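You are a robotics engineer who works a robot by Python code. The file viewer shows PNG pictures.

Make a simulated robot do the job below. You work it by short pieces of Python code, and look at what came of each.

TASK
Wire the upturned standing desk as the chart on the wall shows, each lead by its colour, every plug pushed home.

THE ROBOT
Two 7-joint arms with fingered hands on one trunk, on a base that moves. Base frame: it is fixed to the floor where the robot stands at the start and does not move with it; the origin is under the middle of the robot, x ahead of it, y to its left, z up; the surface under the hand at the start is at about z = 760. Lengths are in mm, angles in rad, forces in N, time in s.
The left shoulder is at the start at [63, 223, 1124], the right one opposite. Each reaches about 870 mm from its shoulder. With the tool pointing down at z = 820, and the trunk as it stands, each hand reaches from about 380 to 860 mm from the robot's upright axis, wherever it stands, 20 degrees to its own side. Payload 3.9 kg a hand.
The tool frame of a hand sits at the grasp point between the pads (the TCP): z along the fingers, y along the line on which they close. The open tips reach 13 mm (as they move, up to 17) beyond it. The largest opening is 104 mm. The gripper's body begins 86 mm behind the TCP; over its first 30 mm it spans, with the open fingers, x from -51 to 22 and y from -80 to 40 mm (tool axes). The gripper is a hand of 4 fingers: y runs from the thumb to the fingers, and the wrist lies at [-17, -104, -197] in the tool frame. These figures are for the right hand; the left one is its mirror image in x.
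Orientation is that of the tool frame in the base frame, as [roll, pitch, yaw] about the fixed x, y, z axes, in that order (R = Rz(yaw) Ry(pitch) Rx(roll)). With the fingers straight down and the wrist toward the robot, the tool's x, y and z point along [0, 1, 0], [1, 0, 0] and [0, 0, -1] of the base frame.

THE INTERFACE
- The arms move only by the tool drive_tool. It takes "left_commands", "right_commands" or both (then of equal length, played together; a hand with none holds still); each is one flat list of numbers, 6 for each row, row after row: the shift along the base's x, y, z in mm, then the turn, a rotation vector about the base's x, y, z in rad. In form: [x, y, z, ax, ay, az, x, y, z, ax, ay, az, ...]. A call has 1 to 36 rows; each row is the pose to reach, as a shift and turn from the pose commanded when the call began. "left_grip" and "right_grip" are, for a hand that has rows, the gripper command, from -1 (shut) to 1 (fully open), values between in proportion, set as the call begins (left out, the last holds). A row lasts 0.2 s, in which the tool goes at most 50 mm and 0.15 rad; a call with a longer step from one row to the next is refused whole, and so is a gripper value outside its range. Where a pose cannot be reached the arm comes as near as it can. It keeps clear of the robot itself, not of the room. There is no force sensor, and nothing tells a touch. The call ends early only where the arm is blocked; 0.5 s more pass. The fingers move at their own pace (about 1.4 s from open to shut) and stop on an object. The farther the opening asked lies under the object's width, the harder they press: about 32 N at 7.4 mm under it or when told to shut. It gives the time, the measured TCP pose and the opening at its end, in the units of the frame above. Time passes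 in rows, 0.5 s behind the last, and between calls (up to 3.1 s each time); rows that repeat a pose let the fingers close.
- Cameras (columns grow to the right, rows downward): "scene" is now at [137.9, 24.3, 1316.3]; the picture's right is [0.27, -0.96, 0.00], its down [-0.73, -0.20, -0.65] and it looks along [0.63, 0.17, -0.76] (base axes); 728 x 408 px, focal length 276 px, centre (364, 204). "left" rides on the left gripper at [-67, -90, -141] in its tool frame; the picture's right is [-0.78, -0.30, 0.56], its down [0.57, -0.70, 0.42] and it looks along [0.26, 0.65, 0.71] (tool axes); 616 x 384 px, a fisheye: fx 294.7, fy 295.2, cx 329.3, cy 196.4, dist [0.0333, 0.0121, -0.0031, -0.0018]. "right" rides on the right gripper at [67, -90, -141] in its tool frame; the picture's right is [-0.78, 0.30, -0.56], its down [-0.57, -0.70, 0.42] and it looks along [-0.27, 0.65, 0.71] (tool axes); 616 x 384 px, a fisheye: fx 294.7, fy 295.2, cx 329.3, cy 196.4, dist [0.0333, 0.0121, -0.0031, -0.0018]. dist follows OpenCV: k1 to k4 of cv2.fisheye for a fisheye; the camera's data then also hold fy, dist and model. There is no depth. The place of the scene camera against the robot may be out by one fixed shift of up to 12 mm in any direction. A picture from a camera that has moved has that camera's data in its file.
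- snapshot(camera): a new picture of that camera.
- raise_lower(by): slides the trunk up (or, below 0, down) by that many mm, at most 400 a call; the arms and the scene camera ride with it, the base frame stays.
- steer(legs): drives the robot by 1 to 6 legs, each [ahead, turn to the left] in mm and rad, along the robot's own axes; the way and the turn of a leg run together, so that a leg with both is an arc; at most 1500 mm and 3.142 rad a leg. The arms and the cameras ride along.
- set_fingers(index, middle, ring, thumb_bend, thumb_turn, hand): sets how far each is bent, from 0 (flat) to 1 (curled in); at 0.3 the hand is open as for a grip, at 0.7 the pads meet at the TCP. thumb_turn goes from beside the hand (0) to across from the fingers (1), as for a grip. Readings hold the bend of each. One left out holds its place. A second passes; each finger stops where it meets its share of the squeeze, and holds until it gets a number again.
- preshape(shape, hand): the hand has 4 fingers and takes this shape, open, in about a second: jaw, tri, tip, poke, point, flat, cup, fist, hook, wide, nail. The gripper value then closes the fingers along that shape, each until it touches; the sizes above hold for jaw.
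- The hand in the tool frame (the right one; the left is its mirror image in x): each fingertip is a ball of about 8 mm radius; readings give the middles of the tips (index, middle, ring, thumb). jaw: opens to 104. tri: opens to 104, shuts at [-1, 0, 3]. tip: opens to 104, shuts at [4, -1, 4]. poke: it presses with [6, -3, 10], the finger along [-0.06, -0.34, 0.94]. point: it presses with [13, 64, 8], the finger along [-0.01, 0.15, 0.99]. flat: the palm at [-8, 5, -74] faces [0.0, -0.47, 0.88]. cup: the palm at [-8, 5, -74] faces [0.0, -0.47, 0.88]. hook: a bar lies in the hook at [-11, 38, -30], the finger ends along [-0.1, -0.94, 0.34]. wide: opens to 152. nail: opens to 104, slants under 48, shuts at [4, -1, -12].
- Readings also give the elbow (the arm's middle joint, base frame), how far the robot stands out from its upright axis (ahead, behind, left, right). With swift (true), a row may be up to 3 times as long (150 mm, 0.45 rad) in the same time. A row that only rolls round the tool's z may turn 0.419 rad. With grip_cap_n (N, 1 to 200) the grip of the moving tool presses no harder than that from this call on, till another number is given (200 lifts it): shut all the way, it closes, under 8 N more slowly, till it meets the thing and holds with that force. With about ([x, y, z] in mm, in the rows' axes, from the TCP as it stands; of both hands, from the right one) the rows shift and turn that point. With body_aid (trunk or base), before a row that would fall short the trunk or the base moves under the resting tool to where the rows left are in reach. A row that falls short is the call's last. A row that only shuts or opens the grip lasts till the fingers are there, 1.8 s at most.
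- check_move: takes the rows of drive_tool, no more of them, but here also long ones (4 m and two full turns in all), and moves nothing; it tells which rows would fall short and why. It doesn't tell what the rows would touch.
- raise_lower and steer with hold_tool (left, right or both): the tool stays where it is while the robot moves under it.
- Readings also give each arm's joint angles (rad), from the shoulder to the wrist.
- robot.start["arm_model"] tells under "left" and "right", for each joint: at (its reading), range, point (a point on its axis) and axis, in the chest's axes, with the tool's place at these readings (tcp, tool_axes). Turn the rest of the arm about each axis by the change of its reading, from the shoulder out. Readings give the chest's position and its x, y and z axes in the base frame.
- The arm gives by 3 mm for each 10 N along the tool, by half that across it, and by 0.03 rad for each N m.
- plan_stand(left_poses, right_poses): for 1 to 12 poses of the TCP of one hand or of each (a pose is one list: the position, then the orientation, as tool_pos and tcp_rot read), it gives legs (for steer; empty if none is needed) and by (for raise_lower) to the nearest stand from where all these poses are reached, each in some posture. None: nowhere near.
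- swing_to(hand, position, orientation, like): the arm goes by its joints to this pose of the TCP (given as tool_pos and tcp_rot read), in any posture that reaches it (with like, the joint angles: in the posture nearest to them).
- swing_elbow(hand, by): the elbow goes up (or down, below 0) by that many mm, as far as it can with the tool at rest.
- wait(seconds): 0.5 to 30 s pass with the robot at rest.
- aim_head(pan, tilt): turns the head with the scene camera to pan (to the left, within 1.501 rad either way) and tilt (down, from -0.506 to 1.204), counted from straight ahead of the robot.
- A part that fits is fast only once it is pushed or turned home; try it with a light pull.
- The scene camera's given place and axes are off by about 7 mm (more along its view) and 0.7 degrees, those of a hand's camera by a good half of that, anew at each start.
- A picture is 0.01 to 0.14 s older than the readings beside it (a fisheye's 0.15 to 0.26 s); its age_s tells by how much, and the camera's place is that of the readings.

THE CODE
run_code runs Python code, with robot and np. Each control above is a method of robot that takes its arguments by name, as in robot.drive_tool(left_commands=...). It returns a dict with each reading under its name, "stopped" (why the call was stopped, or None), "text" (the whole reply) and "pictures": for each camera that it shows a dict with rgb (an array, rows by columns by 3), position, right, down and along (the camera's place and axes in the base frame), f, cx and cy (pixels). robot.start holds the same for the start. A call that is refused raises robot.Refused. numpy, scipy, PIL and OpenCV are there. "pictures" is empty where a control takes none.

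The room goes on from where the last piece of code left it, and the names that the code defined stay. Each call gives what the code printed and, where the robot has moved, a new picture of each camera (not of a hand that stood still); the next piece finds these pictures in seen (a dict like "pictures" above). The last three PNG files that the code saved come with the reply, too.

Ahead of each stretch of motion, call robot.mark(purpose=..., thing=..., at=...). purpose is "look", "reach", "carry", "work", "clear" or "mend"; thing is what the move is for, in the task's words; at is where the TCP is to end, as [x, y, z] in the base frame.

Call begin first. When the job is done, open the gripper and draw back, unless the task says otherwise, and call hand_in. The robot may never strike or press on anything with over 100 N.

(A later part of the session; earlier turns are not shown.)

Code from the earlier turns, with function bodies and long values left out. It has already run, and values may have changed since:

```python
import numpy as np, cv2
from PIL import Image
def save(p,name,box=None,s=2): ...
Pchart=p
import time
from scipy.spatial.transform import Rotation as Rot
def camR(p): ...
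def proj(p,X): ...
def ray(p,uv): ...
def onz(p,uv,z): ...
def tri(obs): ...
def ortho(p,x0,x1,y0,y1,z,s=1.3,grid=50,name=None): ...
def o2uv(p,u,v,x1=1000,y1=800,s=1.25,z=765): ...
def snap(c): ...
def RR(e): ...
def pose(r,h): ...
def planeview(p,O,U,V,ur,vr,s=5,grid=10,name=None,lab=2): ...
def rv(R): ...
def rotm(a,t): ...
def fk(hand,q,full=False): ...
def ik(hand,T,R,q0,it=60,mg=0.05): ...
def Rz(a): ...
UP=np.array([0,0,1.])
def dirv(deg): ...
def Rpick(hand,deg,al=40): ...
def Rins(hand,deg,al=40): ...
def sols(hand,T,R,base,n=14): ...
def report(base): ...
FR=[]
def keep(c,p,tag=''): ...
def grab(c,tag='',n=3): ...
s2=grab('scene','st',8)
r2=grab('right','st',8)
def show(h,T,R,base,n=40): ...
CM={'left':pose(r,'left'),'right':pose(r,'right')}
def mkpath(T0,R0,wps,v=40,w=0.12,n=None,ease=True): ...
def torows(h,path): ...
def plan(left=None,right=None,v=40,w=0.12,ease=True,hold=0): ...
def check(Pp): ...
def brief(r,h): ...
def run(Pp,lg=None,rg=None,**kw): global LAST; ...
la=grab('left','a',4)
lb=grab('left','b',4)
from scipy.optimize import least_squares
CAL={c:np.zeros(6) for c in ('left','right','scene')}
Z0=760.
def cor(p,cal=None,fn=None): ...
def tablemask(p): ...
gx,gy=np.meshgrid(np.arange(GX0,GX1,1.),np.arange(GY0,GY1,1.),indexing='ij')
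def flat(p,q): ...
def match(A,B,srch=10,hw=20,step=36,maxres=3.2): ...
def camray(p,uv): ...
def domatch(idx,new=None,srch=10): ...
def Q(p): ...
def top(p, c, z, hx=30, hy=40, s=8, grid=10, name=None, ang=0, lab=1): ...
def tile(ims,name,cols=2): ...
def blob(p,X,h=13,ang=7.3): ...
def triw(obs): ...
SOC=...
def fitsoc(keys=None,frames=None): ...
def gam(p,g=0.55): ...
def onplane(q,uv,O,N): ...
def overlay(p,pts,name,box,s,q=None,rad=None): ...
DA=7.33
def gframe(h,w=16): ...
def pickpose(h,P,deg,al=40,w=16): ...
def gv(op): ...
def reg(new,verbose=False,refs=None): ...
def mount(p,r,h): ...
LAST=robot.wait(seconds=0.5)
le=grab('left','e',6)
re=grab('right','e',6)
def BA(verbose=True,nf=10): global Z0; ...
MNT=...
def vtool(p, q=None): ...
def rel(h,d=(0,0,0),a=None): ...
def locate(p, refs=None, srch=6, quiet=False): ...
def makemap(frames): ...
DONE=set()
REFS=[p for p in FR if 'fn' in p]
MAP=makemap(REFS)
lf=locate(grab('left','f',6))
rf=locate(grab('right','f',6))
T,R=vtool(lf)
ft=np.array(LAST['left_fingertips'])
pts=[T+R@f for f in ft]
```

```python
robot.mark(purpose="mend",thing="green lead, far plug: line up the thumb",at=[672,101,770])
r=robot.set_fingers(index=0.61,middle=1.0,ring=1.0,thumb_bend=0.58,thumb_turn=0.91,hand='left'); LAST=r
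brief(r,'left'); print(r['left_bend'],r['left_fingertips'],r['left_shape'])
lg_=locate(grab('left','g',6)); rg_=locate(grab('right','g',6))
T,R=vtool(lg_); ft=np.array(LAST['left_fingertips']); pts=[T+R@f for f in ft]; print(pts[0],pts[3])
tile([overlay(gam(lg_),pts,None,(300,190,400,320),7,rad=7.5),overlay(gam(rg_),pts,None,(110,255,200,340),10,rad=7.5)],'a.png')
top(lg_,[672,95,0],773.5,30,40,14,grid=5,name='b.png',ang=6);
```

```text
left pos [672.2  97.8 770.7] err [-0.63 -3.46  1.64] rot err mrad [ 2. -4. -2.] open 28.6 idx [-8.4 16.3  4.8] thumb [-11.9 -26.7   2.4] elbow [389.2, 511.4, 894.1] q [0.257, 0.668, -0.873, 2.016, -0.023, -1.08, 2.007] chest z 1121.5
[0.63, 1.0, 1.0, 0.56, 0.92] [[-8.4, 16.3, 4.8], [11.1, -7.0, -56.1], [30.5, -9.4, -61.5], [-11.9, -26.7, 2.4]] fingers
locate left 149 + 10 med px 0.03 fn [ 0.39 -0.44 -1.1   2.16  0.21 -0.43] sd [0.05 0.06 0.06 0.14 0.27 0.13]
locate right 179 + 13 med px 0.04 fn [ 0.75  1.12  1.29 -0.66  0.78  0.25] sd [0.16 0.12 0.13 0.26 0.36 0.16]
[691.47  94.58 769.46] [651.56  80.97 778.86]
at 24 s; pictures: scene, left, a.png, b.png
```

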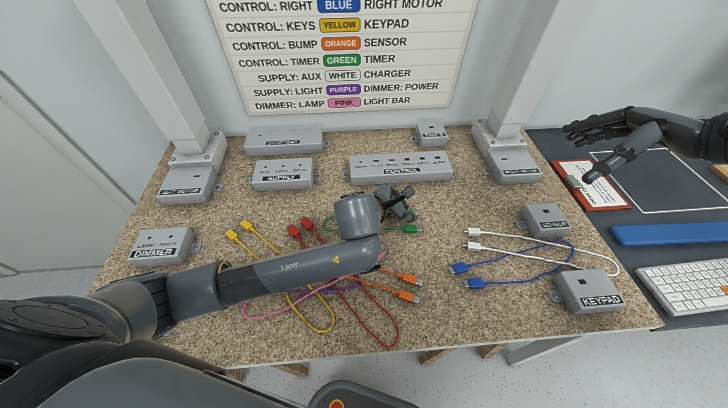

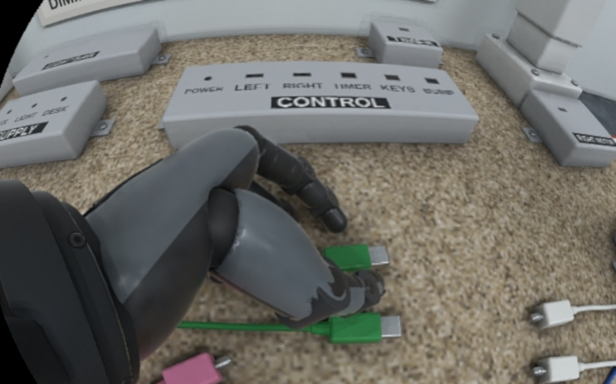

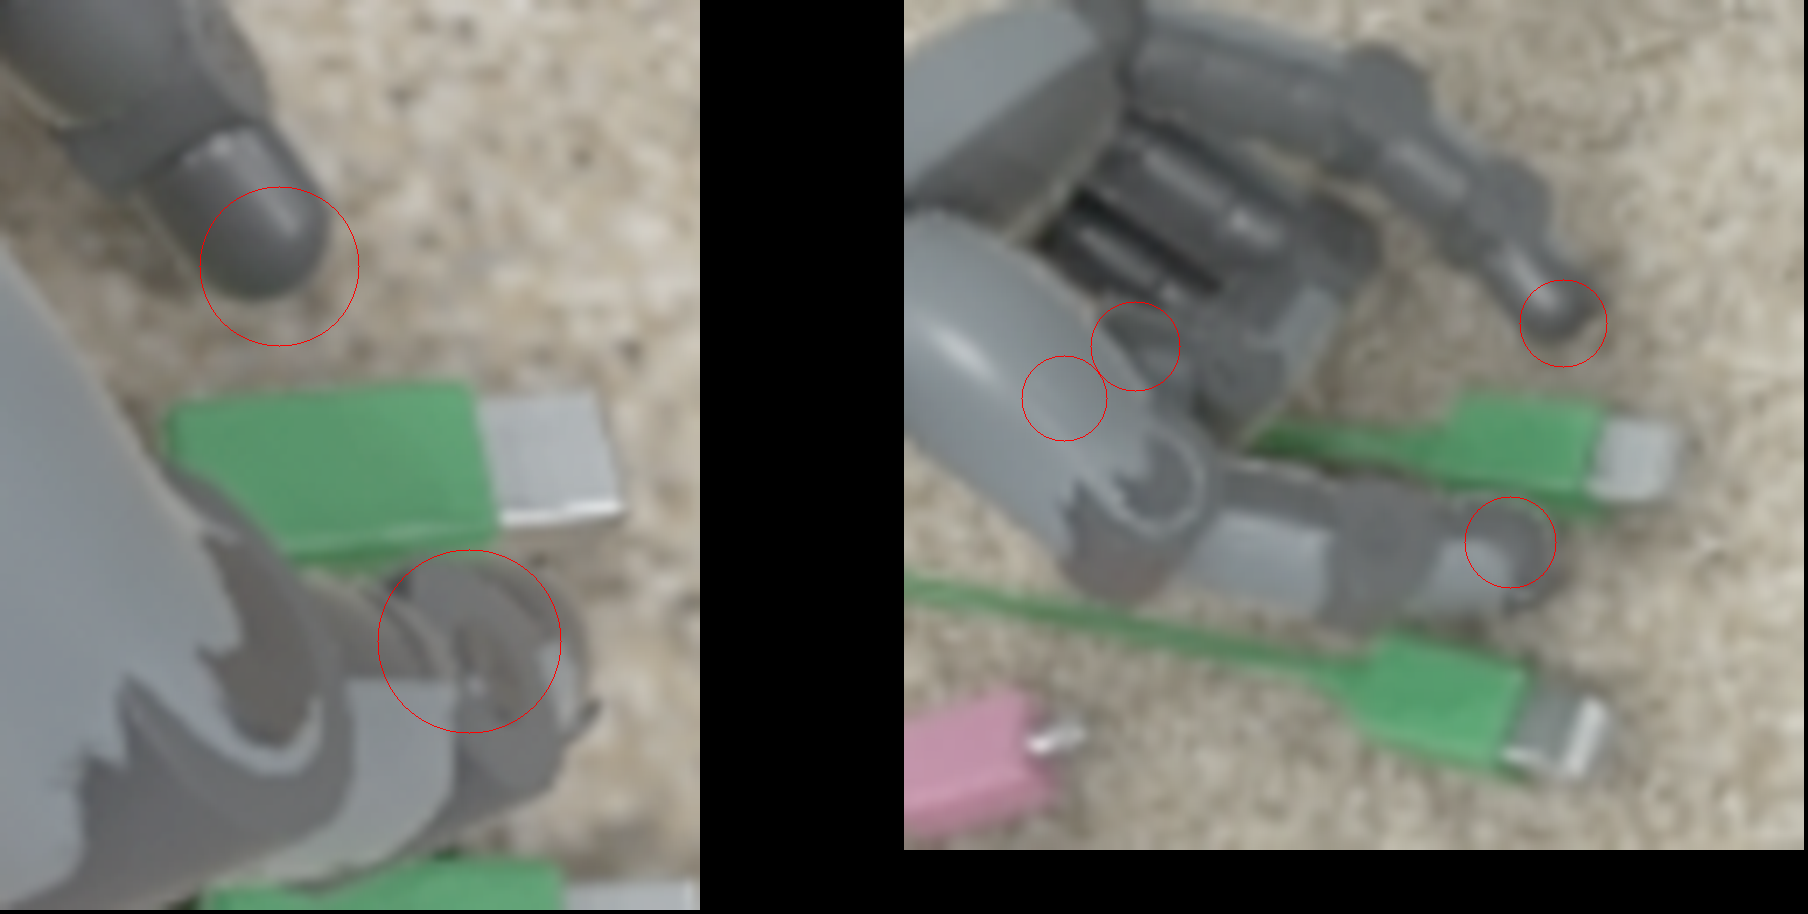

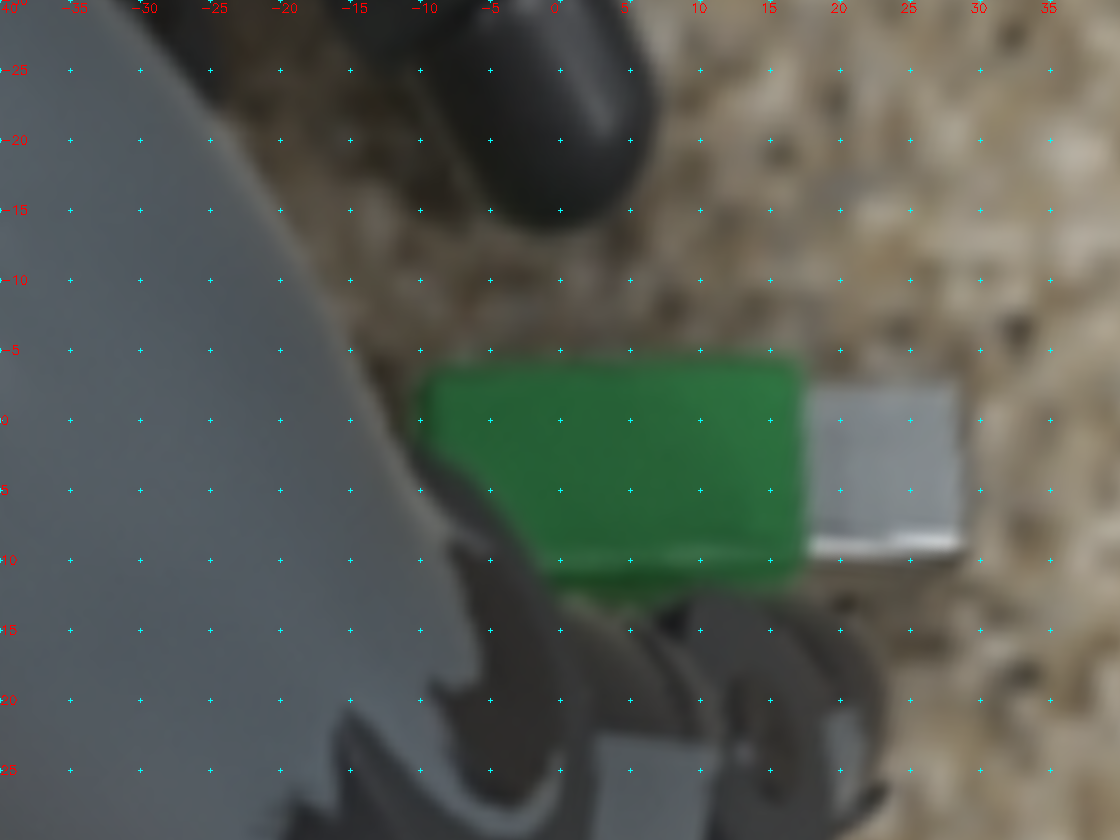

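```python
from scipy.ndimage import map_coordinates
from scipy.optimize import minimize
from scipy.spatial import ConvexHull
_i=np.arange(120)+.5; _ph=np.arccos(1-2*_i/120); _th=np.pi*(1+5**.5)*_i
SPH=np.r_[np.c_[np.cos(_th)*np.sin(_ph),np.sin(_th)*np.sin(_ph),np.cos(_ph)],np.eye(3),-np.eye(3)]
def rbox(a0,a1,w,t,rho):
    c=np.array([[a,b,c_] for a in (a0+rho,a1-rho) for b in (-w/2+rho,w/2-rho) for c_ in (-t/2+rho,t/2-rho)])
    s=np.sign(c-c.mean(0)); return np.concatenate([ci+rho*SPH[(SPH*si>=-1e-9).all(1)] for ci,si in zip(c,s)])
def cyl(a0,a1,d0,d1=None):
    t=np.linspace(0,2*np.pi,24,endpoint=False); d1=d1 or d0
    return np.r_[np.c_[np.full(24,a0),d0/2*np.cos(t),d0/2*np.sin(t)],np.c_[np.full(24,a1),d1/2*np.cos(t),d1/2*np.sin(t)]]
DIM={'usb':dict(L=28,W=15,T=12,l=11,w=12,t=8.5,rho=1.2),'flat':dict(L=27,W=21,T=11,l=9,w=14.5,t=4.7,rho=1.2),'barrel':dict(L=27,W=17,T=12,l=9.5,w=5.5,t=0,rho=1.2)}
def parts(D): return rbox(-D['L'],0,D['W'],D['T'],D['rho']),(rbox(-1,D['l'],D['w'],D['t'],0.6) if D['t'] else cyl(0,D['l'],D['w']))
def hull2(uv): return uv[ConvexHull(uv).vertices]
def sdist(poly,pts):
    e=np.roll(poly,-1,0)-poly; n=np.c_[e[:,1],-e[:,0]]/(np.linalg.norm(e,axis=1)[:,None]+1e-9)
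    return ((pts[:,None,:]-poly[None])*n[None]).sum(2).max(1)
def samples(poly,step=0.7):
    e=np.roll(poly,-1,0)-poly; L=np.linalg.norm(e,axis=1); S=np.r_[0,np.cumsum(L)]; n=90
    s=(np.arange(n)+.5)/n*S[-1]; i=np.clip(np.searchsorted(S,s)-1,0,len(L)-1)
    return poly[i]+e[i]*((s-S[i])/(L[i]+1e-9))[:,None],np.c_[e[i,1],-e[i,0]]/(L[i,None]+1e-9),S[-1]/n
def contour(q,O,R,PT,occ=None,D=None):
    # plug frame: columns of R = axis (to the tip), width, thickness; O = middle of the body's front face
    hb=hull2(proj(q,O+PT[0]@R.T)); ht=hull2(proj(q,O+PT[1]@R.T)); front=(q['position']-O)@R[:,0]>0
    pb,nb,lb_=samples(hb); pt,nt,lt=samples(ht); wb=np.full(len(pb),lb_); wt=np.full(len(pt),lt)
    if front: wb*=np.clip(sdist(ht,pb)+.5,0,1)
    else: wt*=np.clip(sdist(hb,pt)-.3,0,1)
    P_=np.r_[pb,pt];N=np.r_[nb,nt];W=np.r_[wb,wt]
    if occ is not None:
        for c,rr in occ: W=W*np.clip(np.linalg.norm(P_-c,axis=1)-rr,0,1)
    return P_,N,W
def fimg(p):
    if 'fim' not in p: p['fim']=cv2.GaussianBlur(np.sqrt(p['rgb'].astype(np.float32))*16,(0,0),0.5)
    return p['fim']
def escore(p,P_,N,W,d=0.9):
    im=fimg(p); a=P_+N*d; b=P_-N*d; pts=np.r_[a,b]
    v=np.stack([map_coordinates(im[...,k],[pts[:,1],pts[:,0]],order=1,mode='nearest') for k in range(3)],1)
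    df=v[:len(a)]-v[len(a):]; lum=df.mean(1); ch=df-lum[:,None]
    return (W*np.sqrt(np.sqrt(lum**2+3*(ch**2).sum(1))+3)).sum()/(W.sum()+1e-6)*10
def Rlie(deg): d=dirv(deg); return np.array([d,np.cross(UP,d),UP]).T
def drawfit(p,q,O,R,D,s=8,half=30,occ=None,extra=(),g=0.7):
    c=proj(q,O-5*R[:,0]); box=np.array([c[0]-half,c[1]-half,c[0]+half,c[1]+half]).round().astype(int)
    im=np.array(Image.fromarray(gam(p,g)['rgb']).crop(tuple(box)).resize((2*half*s,2*half*s),Image.BICUBIC))
    P_,N,W=contour(q,O,R,parts(D),occ)
    for u,w in zip(P_,W):
        if w>0.05: u=(u+.5-box[:2])*s; cv2.circle(im,(int(round(u[0])),int(round(u[1]))),1,(255,0,0) if 0 else (255,0,255),-1)
    for X in extra:
        u=(proj(q,X)+.5-box[:2])*s; cv2.circle(im,(int(round(u[0])),int(round(u[1]))),1,(0,255,255),-1)
    return im
def fitlie(ps,x0,D,dims=(),sd=(3,3,5)):
    qs=[Q(p) for p in ps]; best=None
    def un(x): 
        E=dict(D); E.update({k:D[k]+x[3+i] for i,k in enumerate(dims)}); return np.array([x0[0]+x[0],x0[1]+x[1],Z0+E['T']/2]),Rlie(x0[2]+x[2]),E
    PT=parts(D)
    def f(x,d=0.9):
        O,R,E=un(x); pt=parts(E) if dims else PT
        return -np.mean([escore(p,*contour(q,O,R,pt,p.get('occ')),d) for p,q in zip(ps,qs)])+0.2*((x[:3]/sd)**2).sum()+0.05*(x[3:]**2).sum()
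    x=np.zeros(3+len(dims))
    for d in (2.5,1.4,0.8):
        x=minimize(f,x,args=(d,),method='Powell',options=dict(xtol=0.02,ftol=1e-4,maxfev=900)).x if d<2 else minimize(f,x,args=(d,),method='Nelder-Mead',options=dict(initial_simplex=np.r_[[x],x+np.diag(np.r_[1.5,1.5,3,[.3]*len(dims)])],xatol=.05,fatol=.01,maxfev=400)).x
    O,R,E=un(x); return O,x0[2]+x[2],E,-f(x,0.8)
t0=time.time()
near=np.array([665,88,0])-9.5*dirv(97)-30*dirv(7)
ps=[le,lb,la,re,r2]
O,deg,E,sc_=fitlie(ps,[near[0]+1,near[1]-1,-83],DIM['usb'],('L','W','T','l','w','t')); print(O,deg,E,sc_,time.time()-t0)
tile([drawfit(p,Q(p),O,Rlie(deg),E,s=int(500/2/h),half=h) for p,h in zip(ps,(45,35,25,22,22))],'a.png',3)
```

```text
[636.86  74.05 768.4 ] -83.22229710347008 {'L': np.float64(27.186501809332064), 'W': np.float64(14.902576426497443), 'T': np.float64(12.44960787164099), 'l': np.float64(11.76832273439986), 'w': np.float64(11.20940089656927), 't': np.float64(7.510540926752726), 'rho': 1.2} 54.61164059054162 6.541208982467651
at 24 s; pictures: a.png
```

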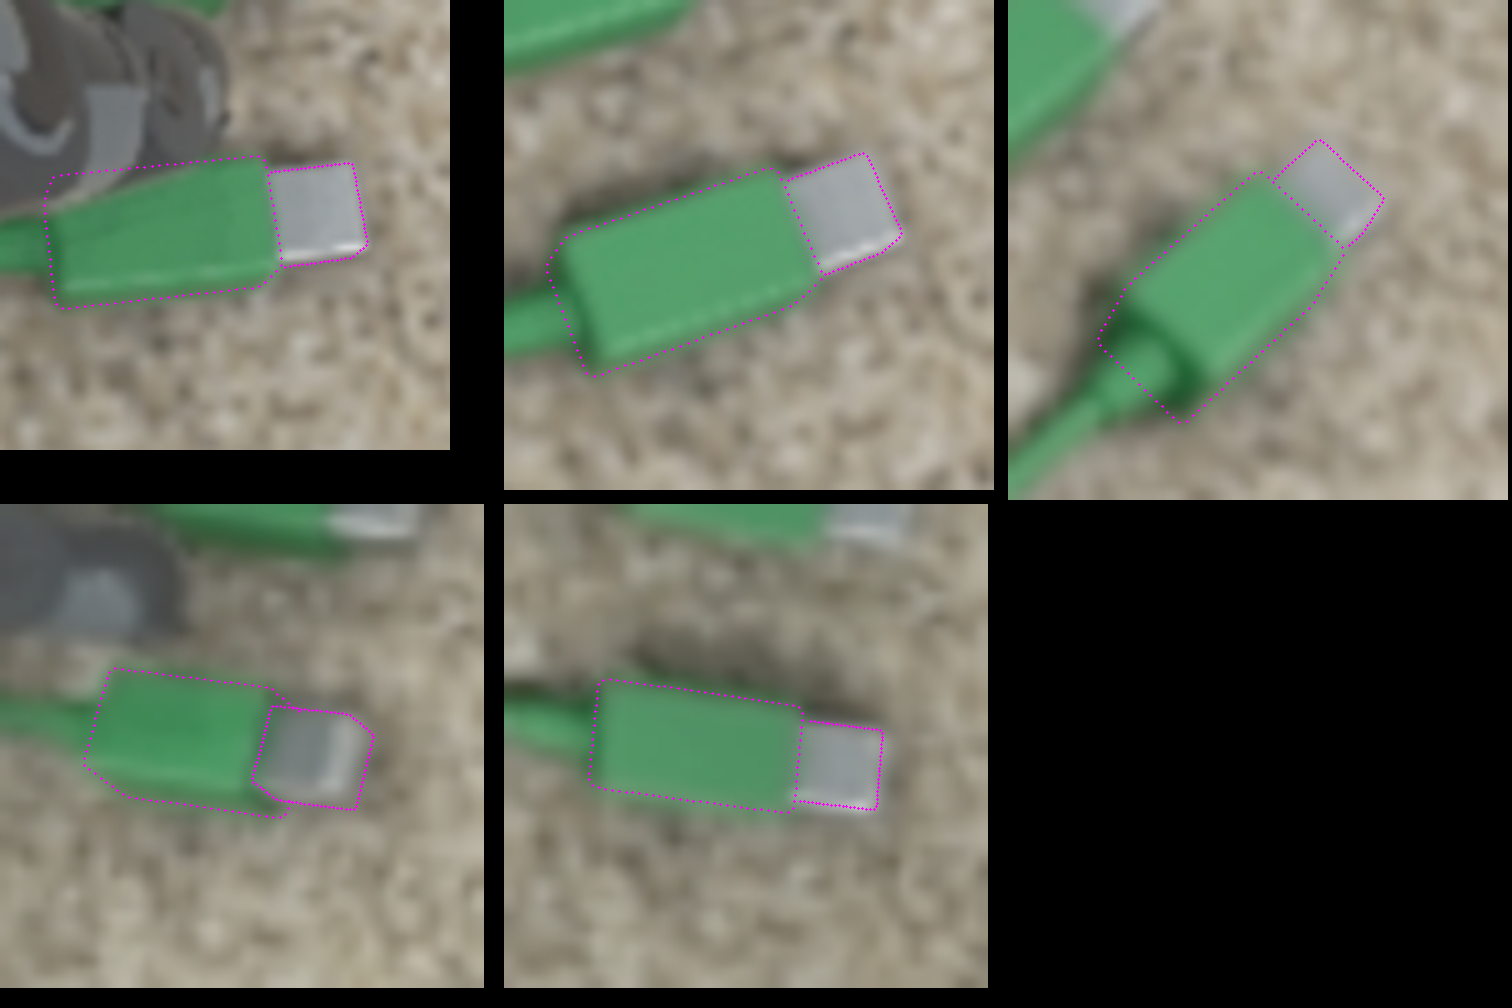

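```python
DIM['usb']=dict(L=27.2,W=15,T=12.4,l=11.8,w=11.4,t=7.7,rho=1.2)
def gframe(h,w=16):
    sg=1 if h=='left' else -1
    idx=np.array([-8.1*sg,14,4.5]); th=np.array([-8.1*sg,-15.4,3.0])
    y=(idx-th)/np.linalg.norm(idx-th); z=UP-y*y[2]; z/=np.linalg.norm(z)
    return (idx+th)/2,np.array([np.cross(y,z),y,z]).T
robot.mark(purpose="mend",thing="green lead, far plug: grip anew",at=[669,96,771])
Pg=np.array([668.9,93.2,0])
r=run(plan(left=[rel('left',[0,0,6]),pickpose('left',Pg+[0,1,782],-82.5)],v=12,w=0.12),grip_cap_n=18)
r=robot.set_fingers(index=0.61,thumb_bend=0.60,thumb_turn=0.935,hand='left'); LAST=r
brief(r,'left'); print(r['left_bend'],r['left_fingertips'],r['left_shape'])
lh=locate(grab('left','h',6)); rh=locate(grab('right','h',6))
def tips(p,r=None):
    T,R=vtool(p); ft=np.array((r or LAST)[p['cam']+'_fingertips']); return [T+R@f for f in ft]
pts=tips(lh); print(pts[0],pts[3])
O,deg,E,sc_=fitlie([rh],[670.8,77.3,-82.5],DIM['usb']); print(O,deg,sc_)
tile([overlay(gam(lh),pts,None,(300,190,400,320),7,rad=7.5),overlay(gam(rh),pts,None,(110,255,200,340),10,rad=7.5),drawfit(lh,Q(lh),O,Rlie(deg),E,s=8,half=45),drawfit(rh,Q(rh),O,Rlie(deg),E,s=12,half=25)],'a.png')
```

```text
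["left joints allow a turn about the tool's z of: [6.109, -1.745]"]
left pos [667.8 102.2 780.1] err [-0.48 -0.63  0.41] rot err mrad [ 0. -0. -3.] open 31.2 idx [-8.4 18.8  4. ] thumb [-11.9 -26.7   2.4] elbow [383.7, 533.2, 904.1] q [0.23, 0.745, -0.904, 2.042, -0.148, -0.932, 1.96] chest z 1121.3
left pos [668.2 102.5 779.8] err [-0.08 -0.33  0.11] rot err mrad [-0.  3. -3.] open 27.4 idx [-8.4 18.8  4. ] thumb [ -9.2 -22.7   2.7] elbow [383.7, 533.2, 904.1] q [0.23, 0.745, -0.904, 2.04, -0.147, -0.929, 1.958] chest z 1121.4
[0.61, 1.0, 1.0, 0.58, 0.95] [[-8.4, 18.8, 4.0], [11.1, -7.0, -56.1], [30.5, -9.4, -61.5], [-9.2, -22.7, 2.7]] fingers
locate left 148 + 10 med px 0.04 fn [ 0.7  -1.48  0.36  1.47 -0.29  1.05] sd [0.06 0.06 0.08 0.14 0.31 0.14]
locate right 179 + 12 med px 0.04 fn [ 0.42  0.76  1.75  0.55 -0.33 -0.74] sd [0.16 0.13 0.13 0.27 0.36 0.16]
[688.49  94.8  782.83] [647.47  88.35 782.83]
[671.66  78.7  768.38] -79.5491772369181 52.72123582786222
at 26 s; pictures: scene, left, a.png
```

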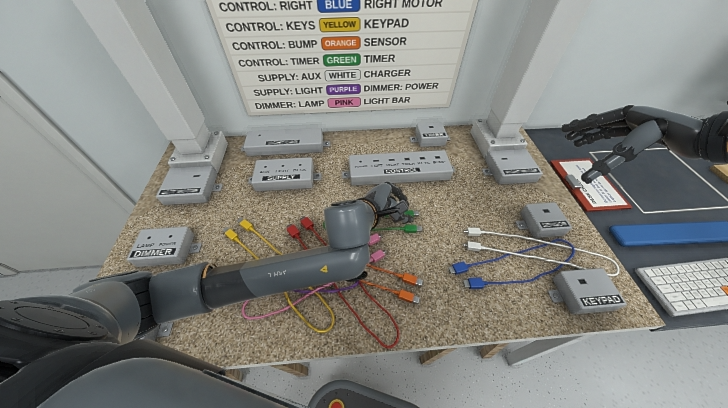

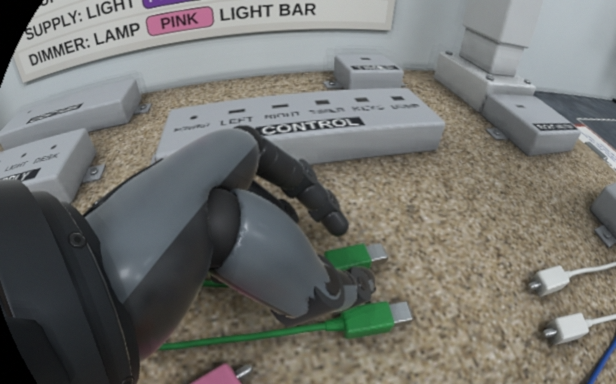

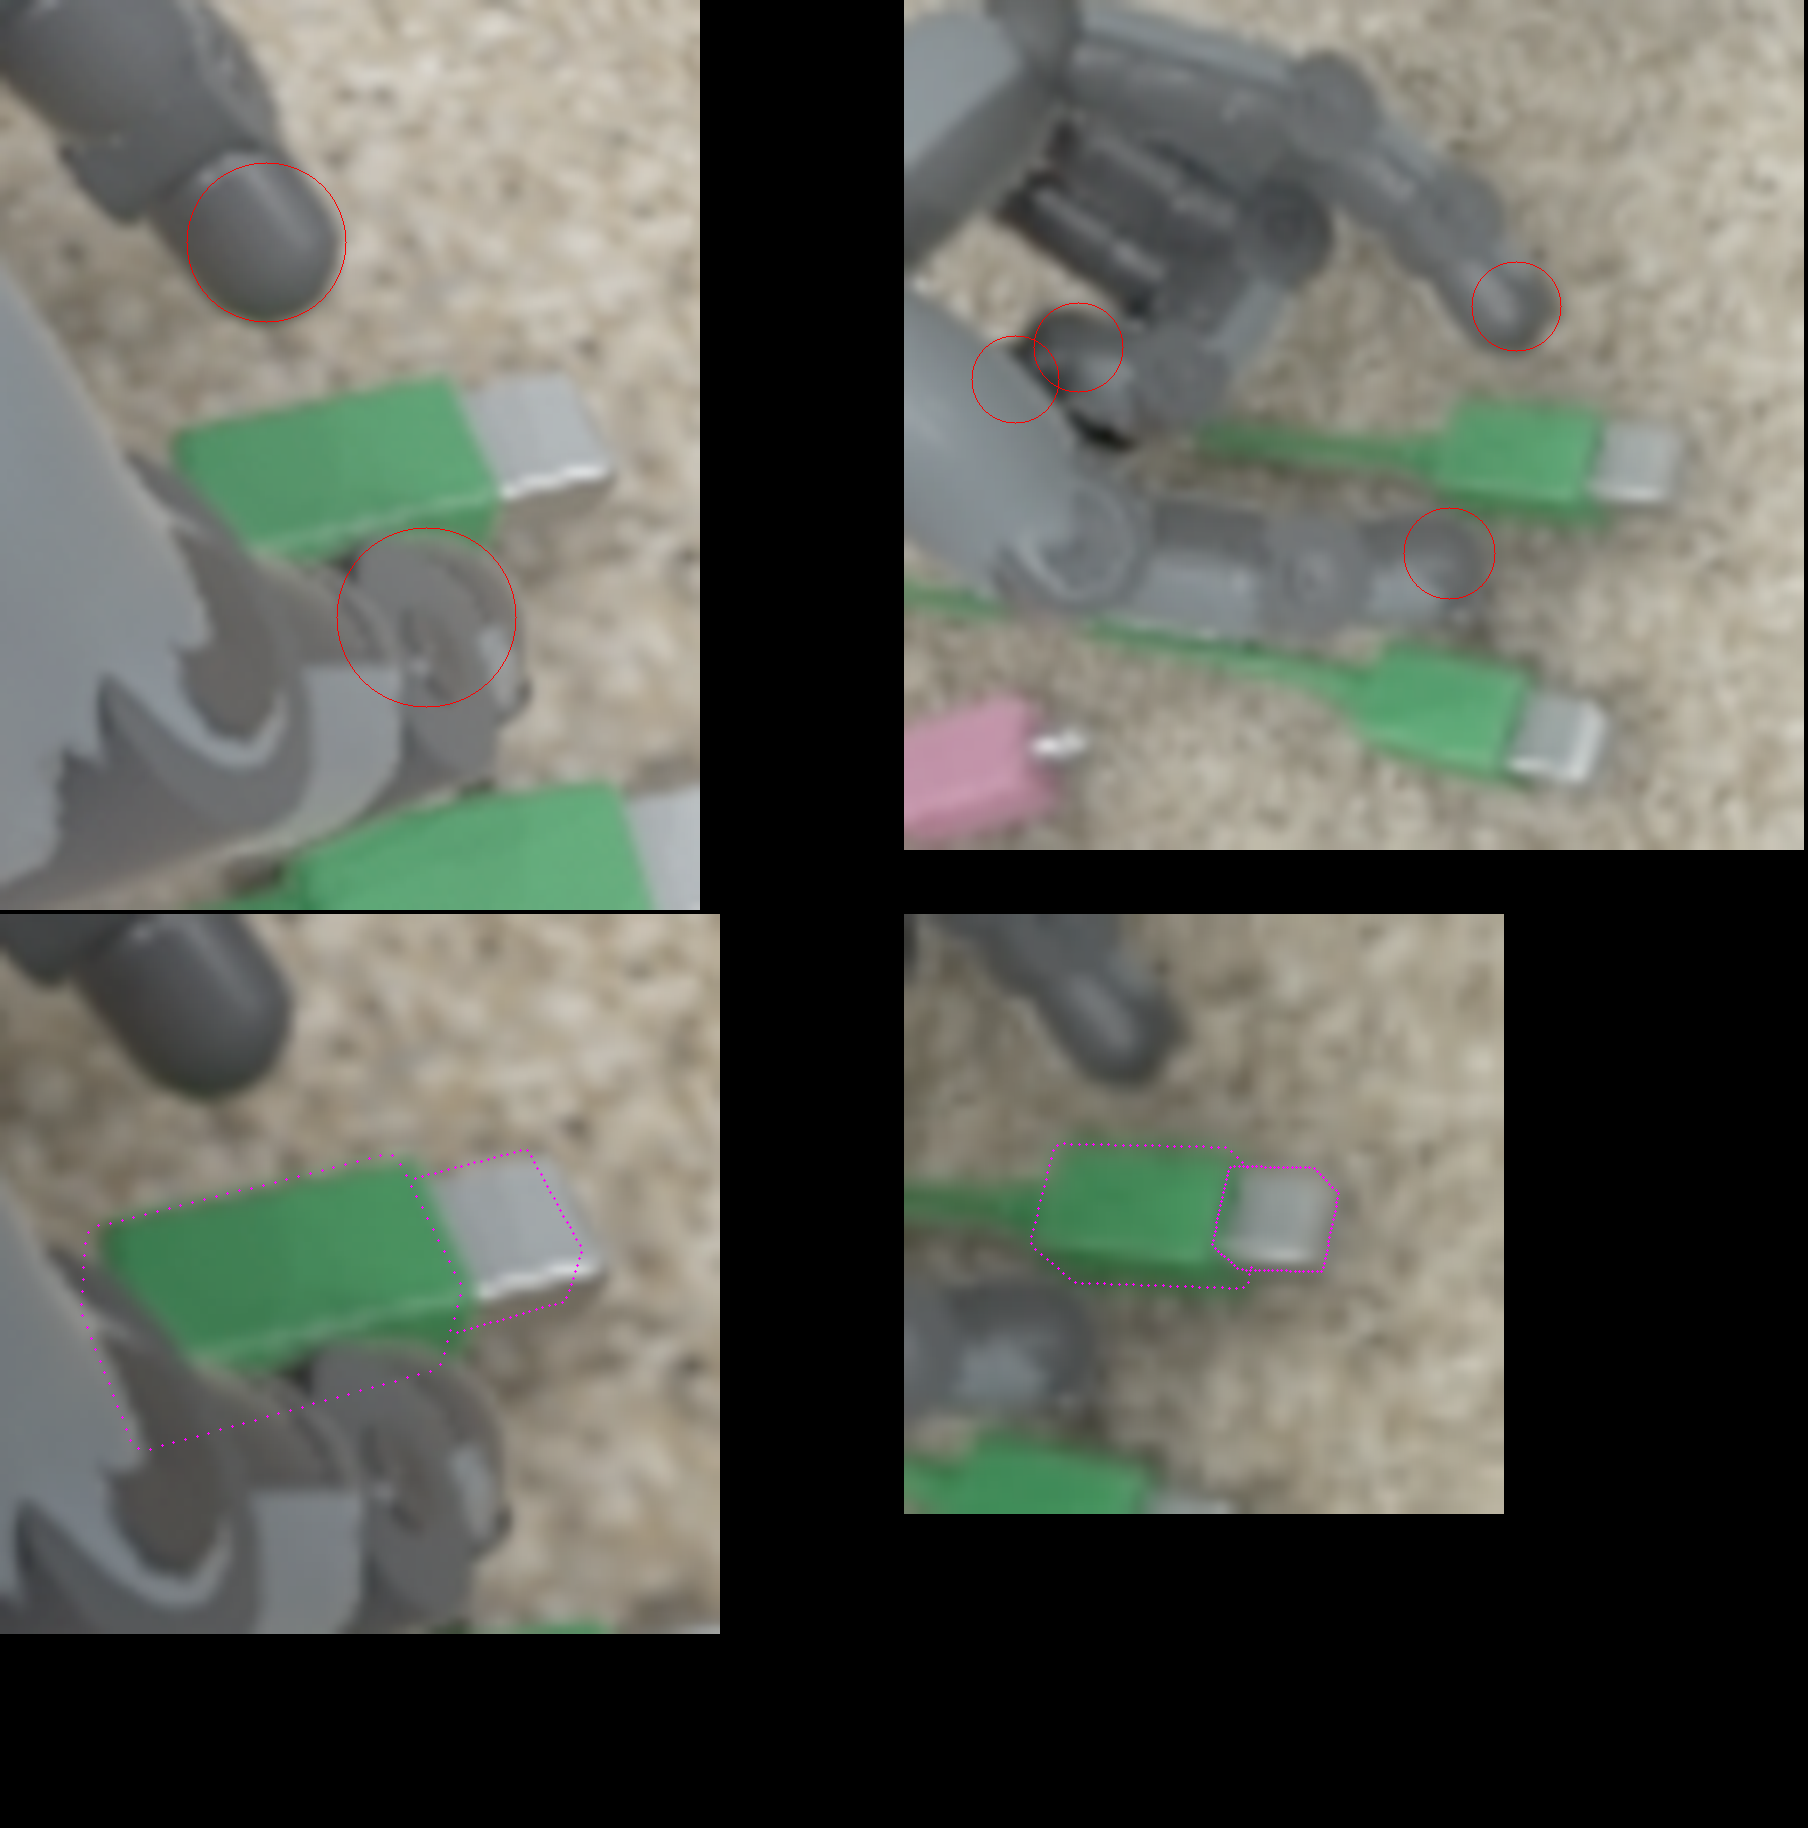

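```python
r=run(plan(left=[rel('left',[0,1.2,-11.8])],v=8))
r=robot.set_fingers(index=0.8,thumb_bend=0.8,hand='left'); LAST=r
brief(r,'left'); print(r['left_bend'],r['left_fingertips'],r['left_shape'])
li=locate(grab('left','i',6)); ri=locate(grab('right','i',6))
pts=tips(li); print(pts[0],pts[3])
tile([overlay(gam(li),pts,None,(300,190,400,320),7,rad=7.5),overlay(gam(ri),pts,None,(110,255,200,340),10,rad=7.5)],'a.png')
```

```text
["left joints allow a turn about the tool's z of: [6.109, -1.92]"]
left pos [668.3 103.6 767.7] err [ 0.02 -0.43 -0.19] rot err mrad [-0.  3. -3.] open 27.2 idx [-8.4 18.8  4. ] thumb [ -9.2 -22.7   2.7] elbow [380.9, 530.4, 900.7] q [0.216, 0.737, -0.906, 2.012, -0.168, -0.901, 1.965] chest z 1121.4
left pos [668.  103.7 770.6] err [-0.28 -0.33  2.71] rot err mrad [-6.  4. -5.] open 12.8 idx [-9.   8.4  0.6] thumb [ -6.7 -17.6   5.4] elbow [380.9, 530.4, 900.7] q [0.216, 0.737, -0.902, 2.016, -0.166, -0.901, 1.965] chest z 1121.4
[0.71, 1.0, 1.0, 0.68, 0.97] [[-9.0, 8.4, 0.6], [11.1, -7.0, -56.1], [30.5, -9.4, -61.5], [-6.7, -17.6, 5.4]] fingers
locate left 150 + 10 med px 0.03 fn [ 0.29 -1.36  0.64  0.51 -1.74  1.48] sd [0.05 0.06 0.07 0.14 0.3  0.14]
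locate right 185 + 12 med px 0.04 fn [-0.24  0.86  1.06 -0.49  0.   -1.47] sd [0.16 0.12 0.13 0.26 0.36 0.16]
[677.63  94.19 777.86] [652.38  88.72 771.79]
at 28 s; pictures: scene, left, a.png
```

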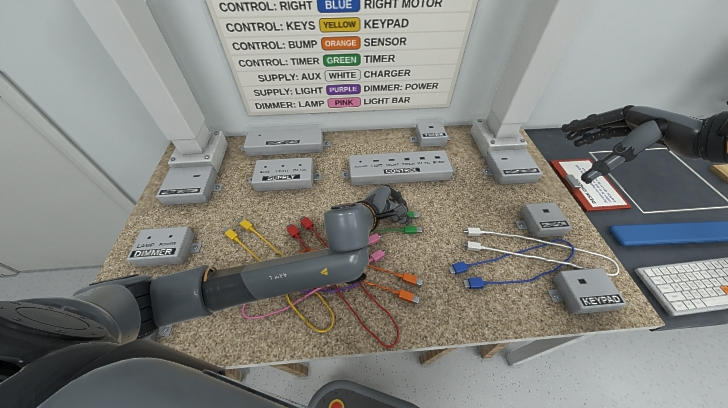

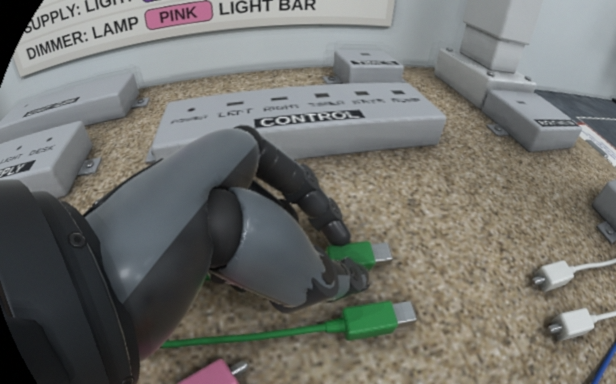

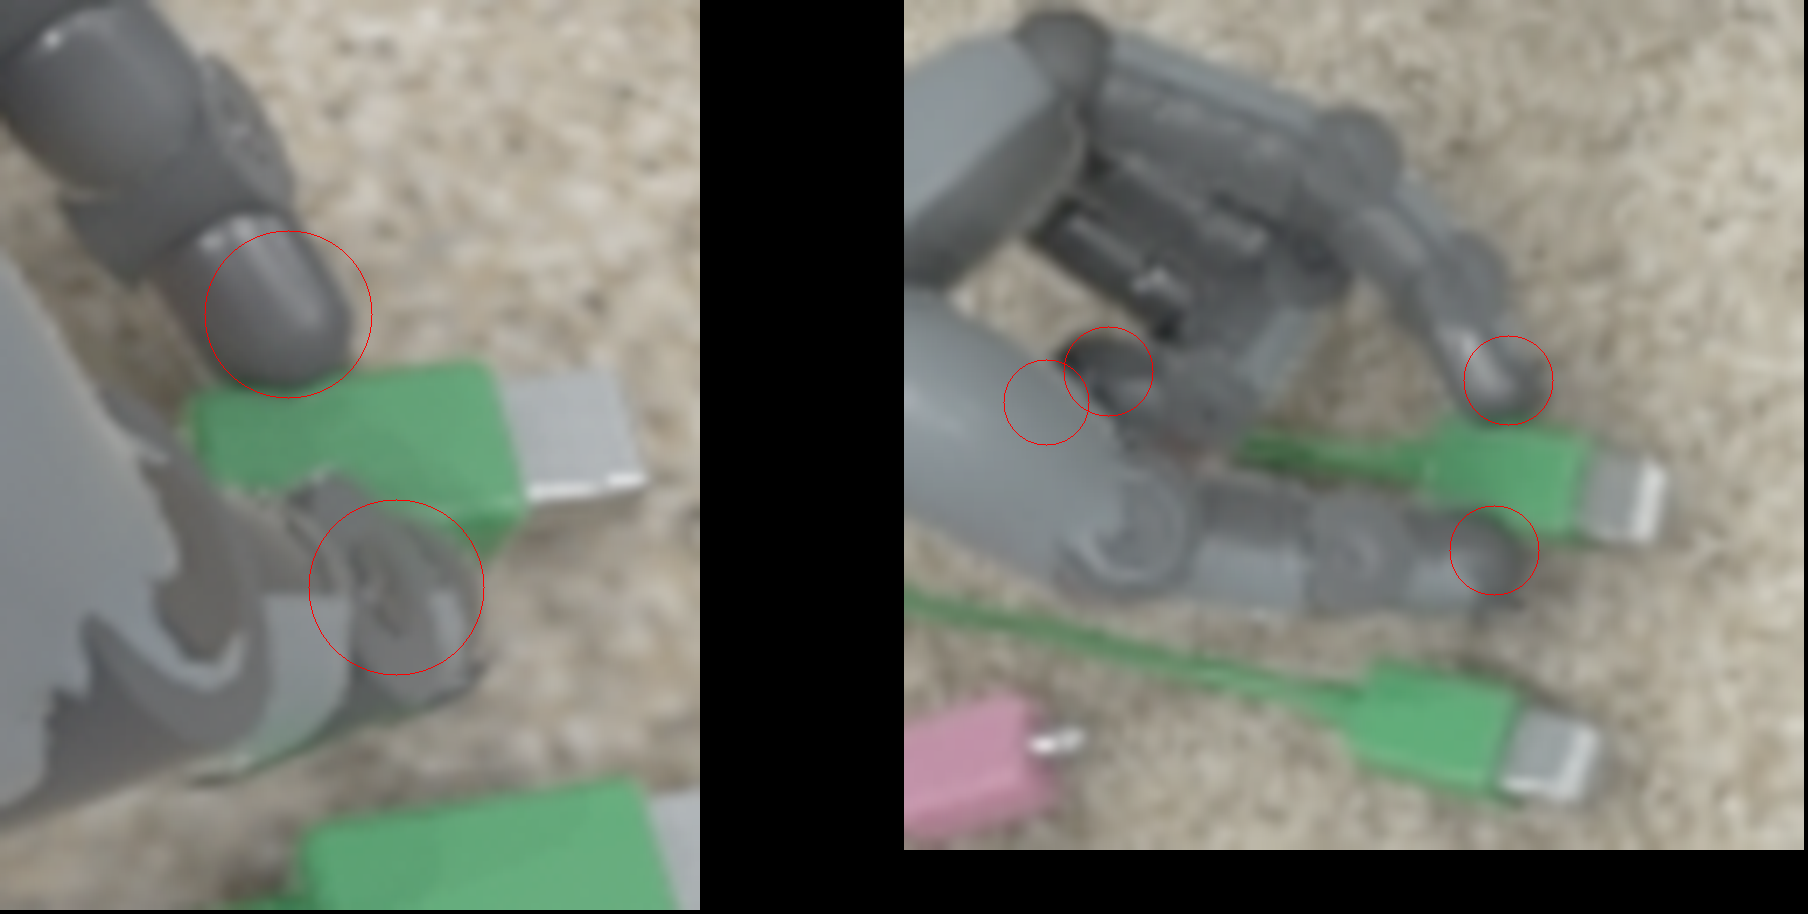

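```python
def occl(p,q,T,R,ft):
    idx,th=np.array(ft[0]),np.array(ft[3]); out=[]
    ch=[(th,7.5),(th+[0.5,-10,-21],10),(np.array([th[0]*.6,th[1]*.6-27,-51]),14),(np.array([0,-27,-95.]),17)]
    ci=[(idx,6.5),(idx+[0,10,-13],8),(idx+[0,18,-38],9)]
    for c in (ch,ci):
        for (a,ra_),(b,rb_) in zip(c[:-1],c[1:]):
            for f in np.linspace(0,1,6):
                X=T+R@(a+f*(b-a)); out.append((proj(q,X),(ra_+f*(rb_-ra_))/np.linalg.norm(X-q['position'])*q['f']*1.05))
    return out
def fit6(ps,O0,R0,D,occs,sd=(2,2,2,.15,.15,.15),lam=0.3,ds=(1.6,0.8)):
    qs=[Q(p) for p in ps]; PT=parts(D); sd=np.array(sd)
    un=lambda x:(O0+R0@x[:3],R0@Rot.from_rotvec(x[3:]/20).as_matrix())
    def f(x,d):
        O,R=un(x); return -np.mean([escore(p,*contour(q,O,R,PT,oc),d) for p,q,oc in zip(ps,qs,occs)])+lam*((x[:3]/sd[:3])**2).sum()+lam*((x[3:]/20/sd[3:])**2).sum()
    x=np.zeros(6)
    for d in ds:
        x=minimize(f,x,args=(d,),method='Nelder-Mead',options=dict(initial_simplex=np.r_[[x],x+np.eye(6)*d*.7],xatol=.02,fatol=.003,maxfev=900)).x
    O,R=un(x); return O,R,-f(x,0.8)
T,R=vtool(li); ft=LAST['left_fingertips']; occs=[occl(p,Q(p),T,R,ft) for p in (li,ri)]
O,Rp,sc_=fit6([li,ri],np.array([667,76,769.]),Rlie(-86),DIM['usb'],occs,sd=(3,3,3,.2,.2,.2)); print(O,Rp,sc_)
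print('tips in plug frame',[(x-O)@Rp for x in (pts[0],pts[3])])
tile([drawfit(li,Q(li),O,Rp,DIM['usb'],8,45,occs[0]),drawfit(ri,Q(ri),O,Rp,DIM['usb'],14,25,occs[1])],'a.png')
```

```text
[665.09  77.01 771.09] [[ 0.09  0.99 -0.13]
 [-1.    0.09 -0.01]
 [ 0.01  0.13  0.99]] 50.6696801134811
tips in plug frame [array([-15.93,  14.82,   4.97]), array([-12.81, -11.4 ,   2.28])]
at 28 s; pictures: a.png
```

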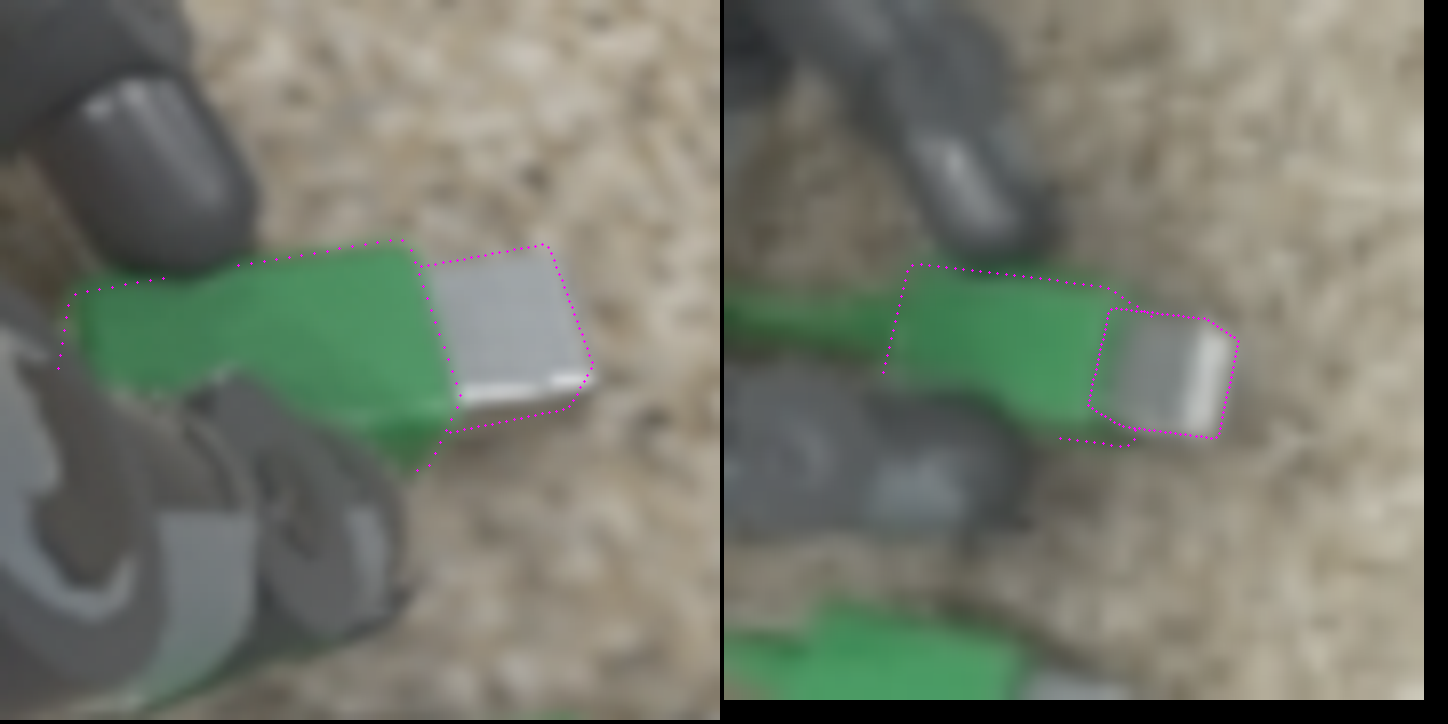

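```python
Tt,Rt=vtool(li); H={'left':((O-Tt)@Rt,Rt.T@Rp)}; print(H['left'])
robot.mark(purpose="carry",thing="green lead, far plug to TIMER",at=[979,7,830])
r=run(plan(left=[rel('left',[5,0,50])],v=15,hold=1))
lj=locate(grab('left','j',6)); rj=locate(grab('right','j',6))
def inhand(p,other=(),D=None,sd=(1,1,1,.05,.15,.05),show=True,r=None,name='a.png',upd=True,extra=()):
    h=p['cam']; T,R=vtool(p); ft=(r or LAST)[h+'_fingertips']; ps=[p]+list(other); occs=[occl(x,Q(x),T,R,ft) for x in ps]
    O0=T+R@H[h][0]; R0=R@H[h][1]; O,Rp,s_=fit6(ps,O0,R0,D,occs,sd)
    print('score',round(s_,1),'moved in hand',(O-O0)@R0,np.degrees(rv(R0.T@Rp)),'pads',[((T+R@np.array(ft[i])-O)@Rp) for i in (0,3)])
    if upd: H[h]=((O-T)@R,R.T@Rp)
    if show:
        ims=[]
        for x,oc in zip(ps,occs):
            hf=int(np.clip(27/np.linalg.norm(O-x['position'])*x['f'],16,50)); ims.append(drawfit(x,Q(x),O,Rp,D,int(380/hf),hf,oc,extra))
        tile(ims,name)
    return O,Rp
O,Rp=inhand(lj,[rj],DIM['usb']); print(O,Rp)
```

```text
(array([-16.36,  -6.96,  15.02]), array([[-0.77, -0.11, -0.63],
       [-0.07,  0.99, -0.09],
       [ 0.64, -0.03, -0.77]]))
["left joints allow a turn about the tool's z of: [6.283, -1.571]"]
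left pos [672.2 104.4 817. ] err [-1.08  0.37 -0.89] rot err mrad [ 1.  2. -2.] open 12.9 idx [-9.   8.4  0.6] thumb [ -7.  -17.8   3.9] elbow [396.5, 536.2, 916.3] q [0.271, 0.778, -0.866, 2.126, -0.054, -1.009, 1.918] chest z 1121.7
locate left 151 + 7 med px 0.04 fn [ 0.34 -1.52 -0.16  1.44  1.17  2.1 ] sd [0.07 0.07 0.09 0.18 0.31 0.15]
locate right 166 + 13 med px 0.04 fn [-0.11  1.21  1.19 -0.68  0.04 -1.17] sd [0.16 0.14 0.13 0.3  0.37 0.18]
score 52.9 moved in hand [ 0.64  0.5  -0.01] [ 0.26 -0.28  0.68] pads [array([-16.37,  14.54,   5.  ]), array([-14.29, -11.83,   3.78])]
[670.41  78.73 815.35] [[ 0.1   0.99 -0.14]
 [-0.99  0.1  -0.01]
 [ 0.    0.14  0.99]]
at 29 s; pictures: scene, left, a.png
```

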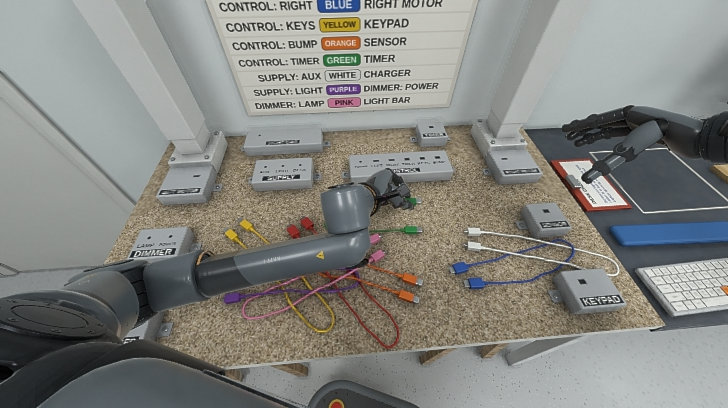

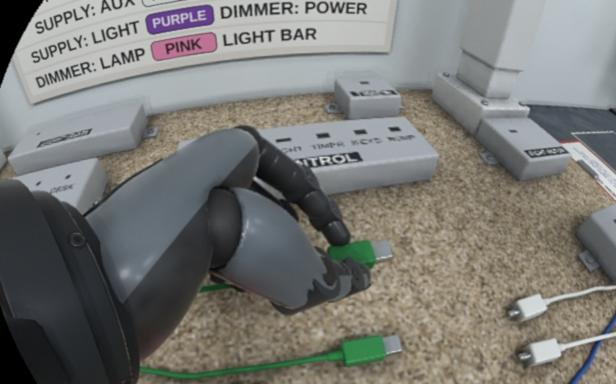

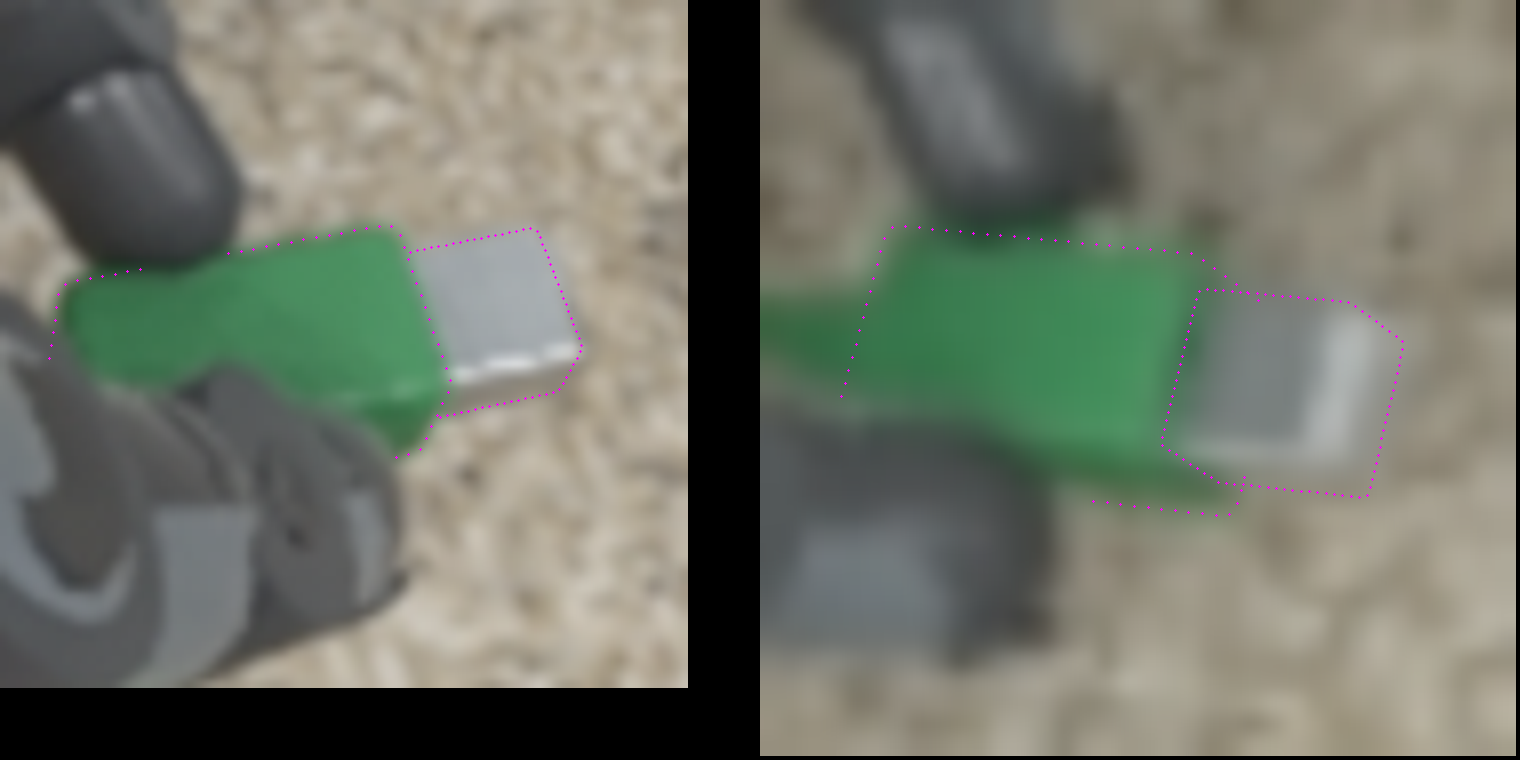

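```python
def deskview(p,z,ur=(350,1100),vr=(-450,750),s=1.3,name=None,grid=50):
    # shows desk axes: horizontal label = -v, vertical label = -u
    return planeview(Q(p),[0,0,z],-dirv(DA+90),-dirv(DA),(-vr[1],-vr[0]),(-ur[1],-ur[0]),s,grid,name,1)
deskview(s2,798.4,name='a.png')
def D2(X): X=np.asarray(X,float); return np.stack([X@dirv(DA),X@dirv(DA+90),X[...,2]],-1)
for k in SOC: print(k,D2(SOC[k]).round(1))
q=Q(s2); qc=cor(keep('scene',Pchart,'chart'))
Image.fromarray(Pchart['rgb']).crop((150,130,300,330)).resize((900,1200),Image.LANCZOS).save('b.png')
```

```text
AUX [837.8 356.5 798.3]
LIGHT [837.7 311.3 798.4]
DESK [837.6 266.5 798.3]
POWER [837.3 106.6 798.4]
LEFT [837.4  64.6 798.3]
RIGHT [837.2  22.7 798.4]
CTIMER [837.1 -19.4 798.5]
KEYS [837.  -61.3 798.4]
BUMP [ 837.  -103.3  798.4]
LBAR [972.7 390.9 798.3]
TIMER [ 972.  -118.4  798.4]
LMOT [817.9 526.  798.4]
RMOT [ 816.8 -283.3  798.4]
DPOW [637.8 529.4 798.6]
DLAMP [637.8 573.7 798.4]
SENS [ 636.5 -308.4  798.4]
KEYPAD [ 466.5 -293.5  798. ]
CHG [467.8 536.8 798.3]
at 29 s; pictures: a.png, b.png
```

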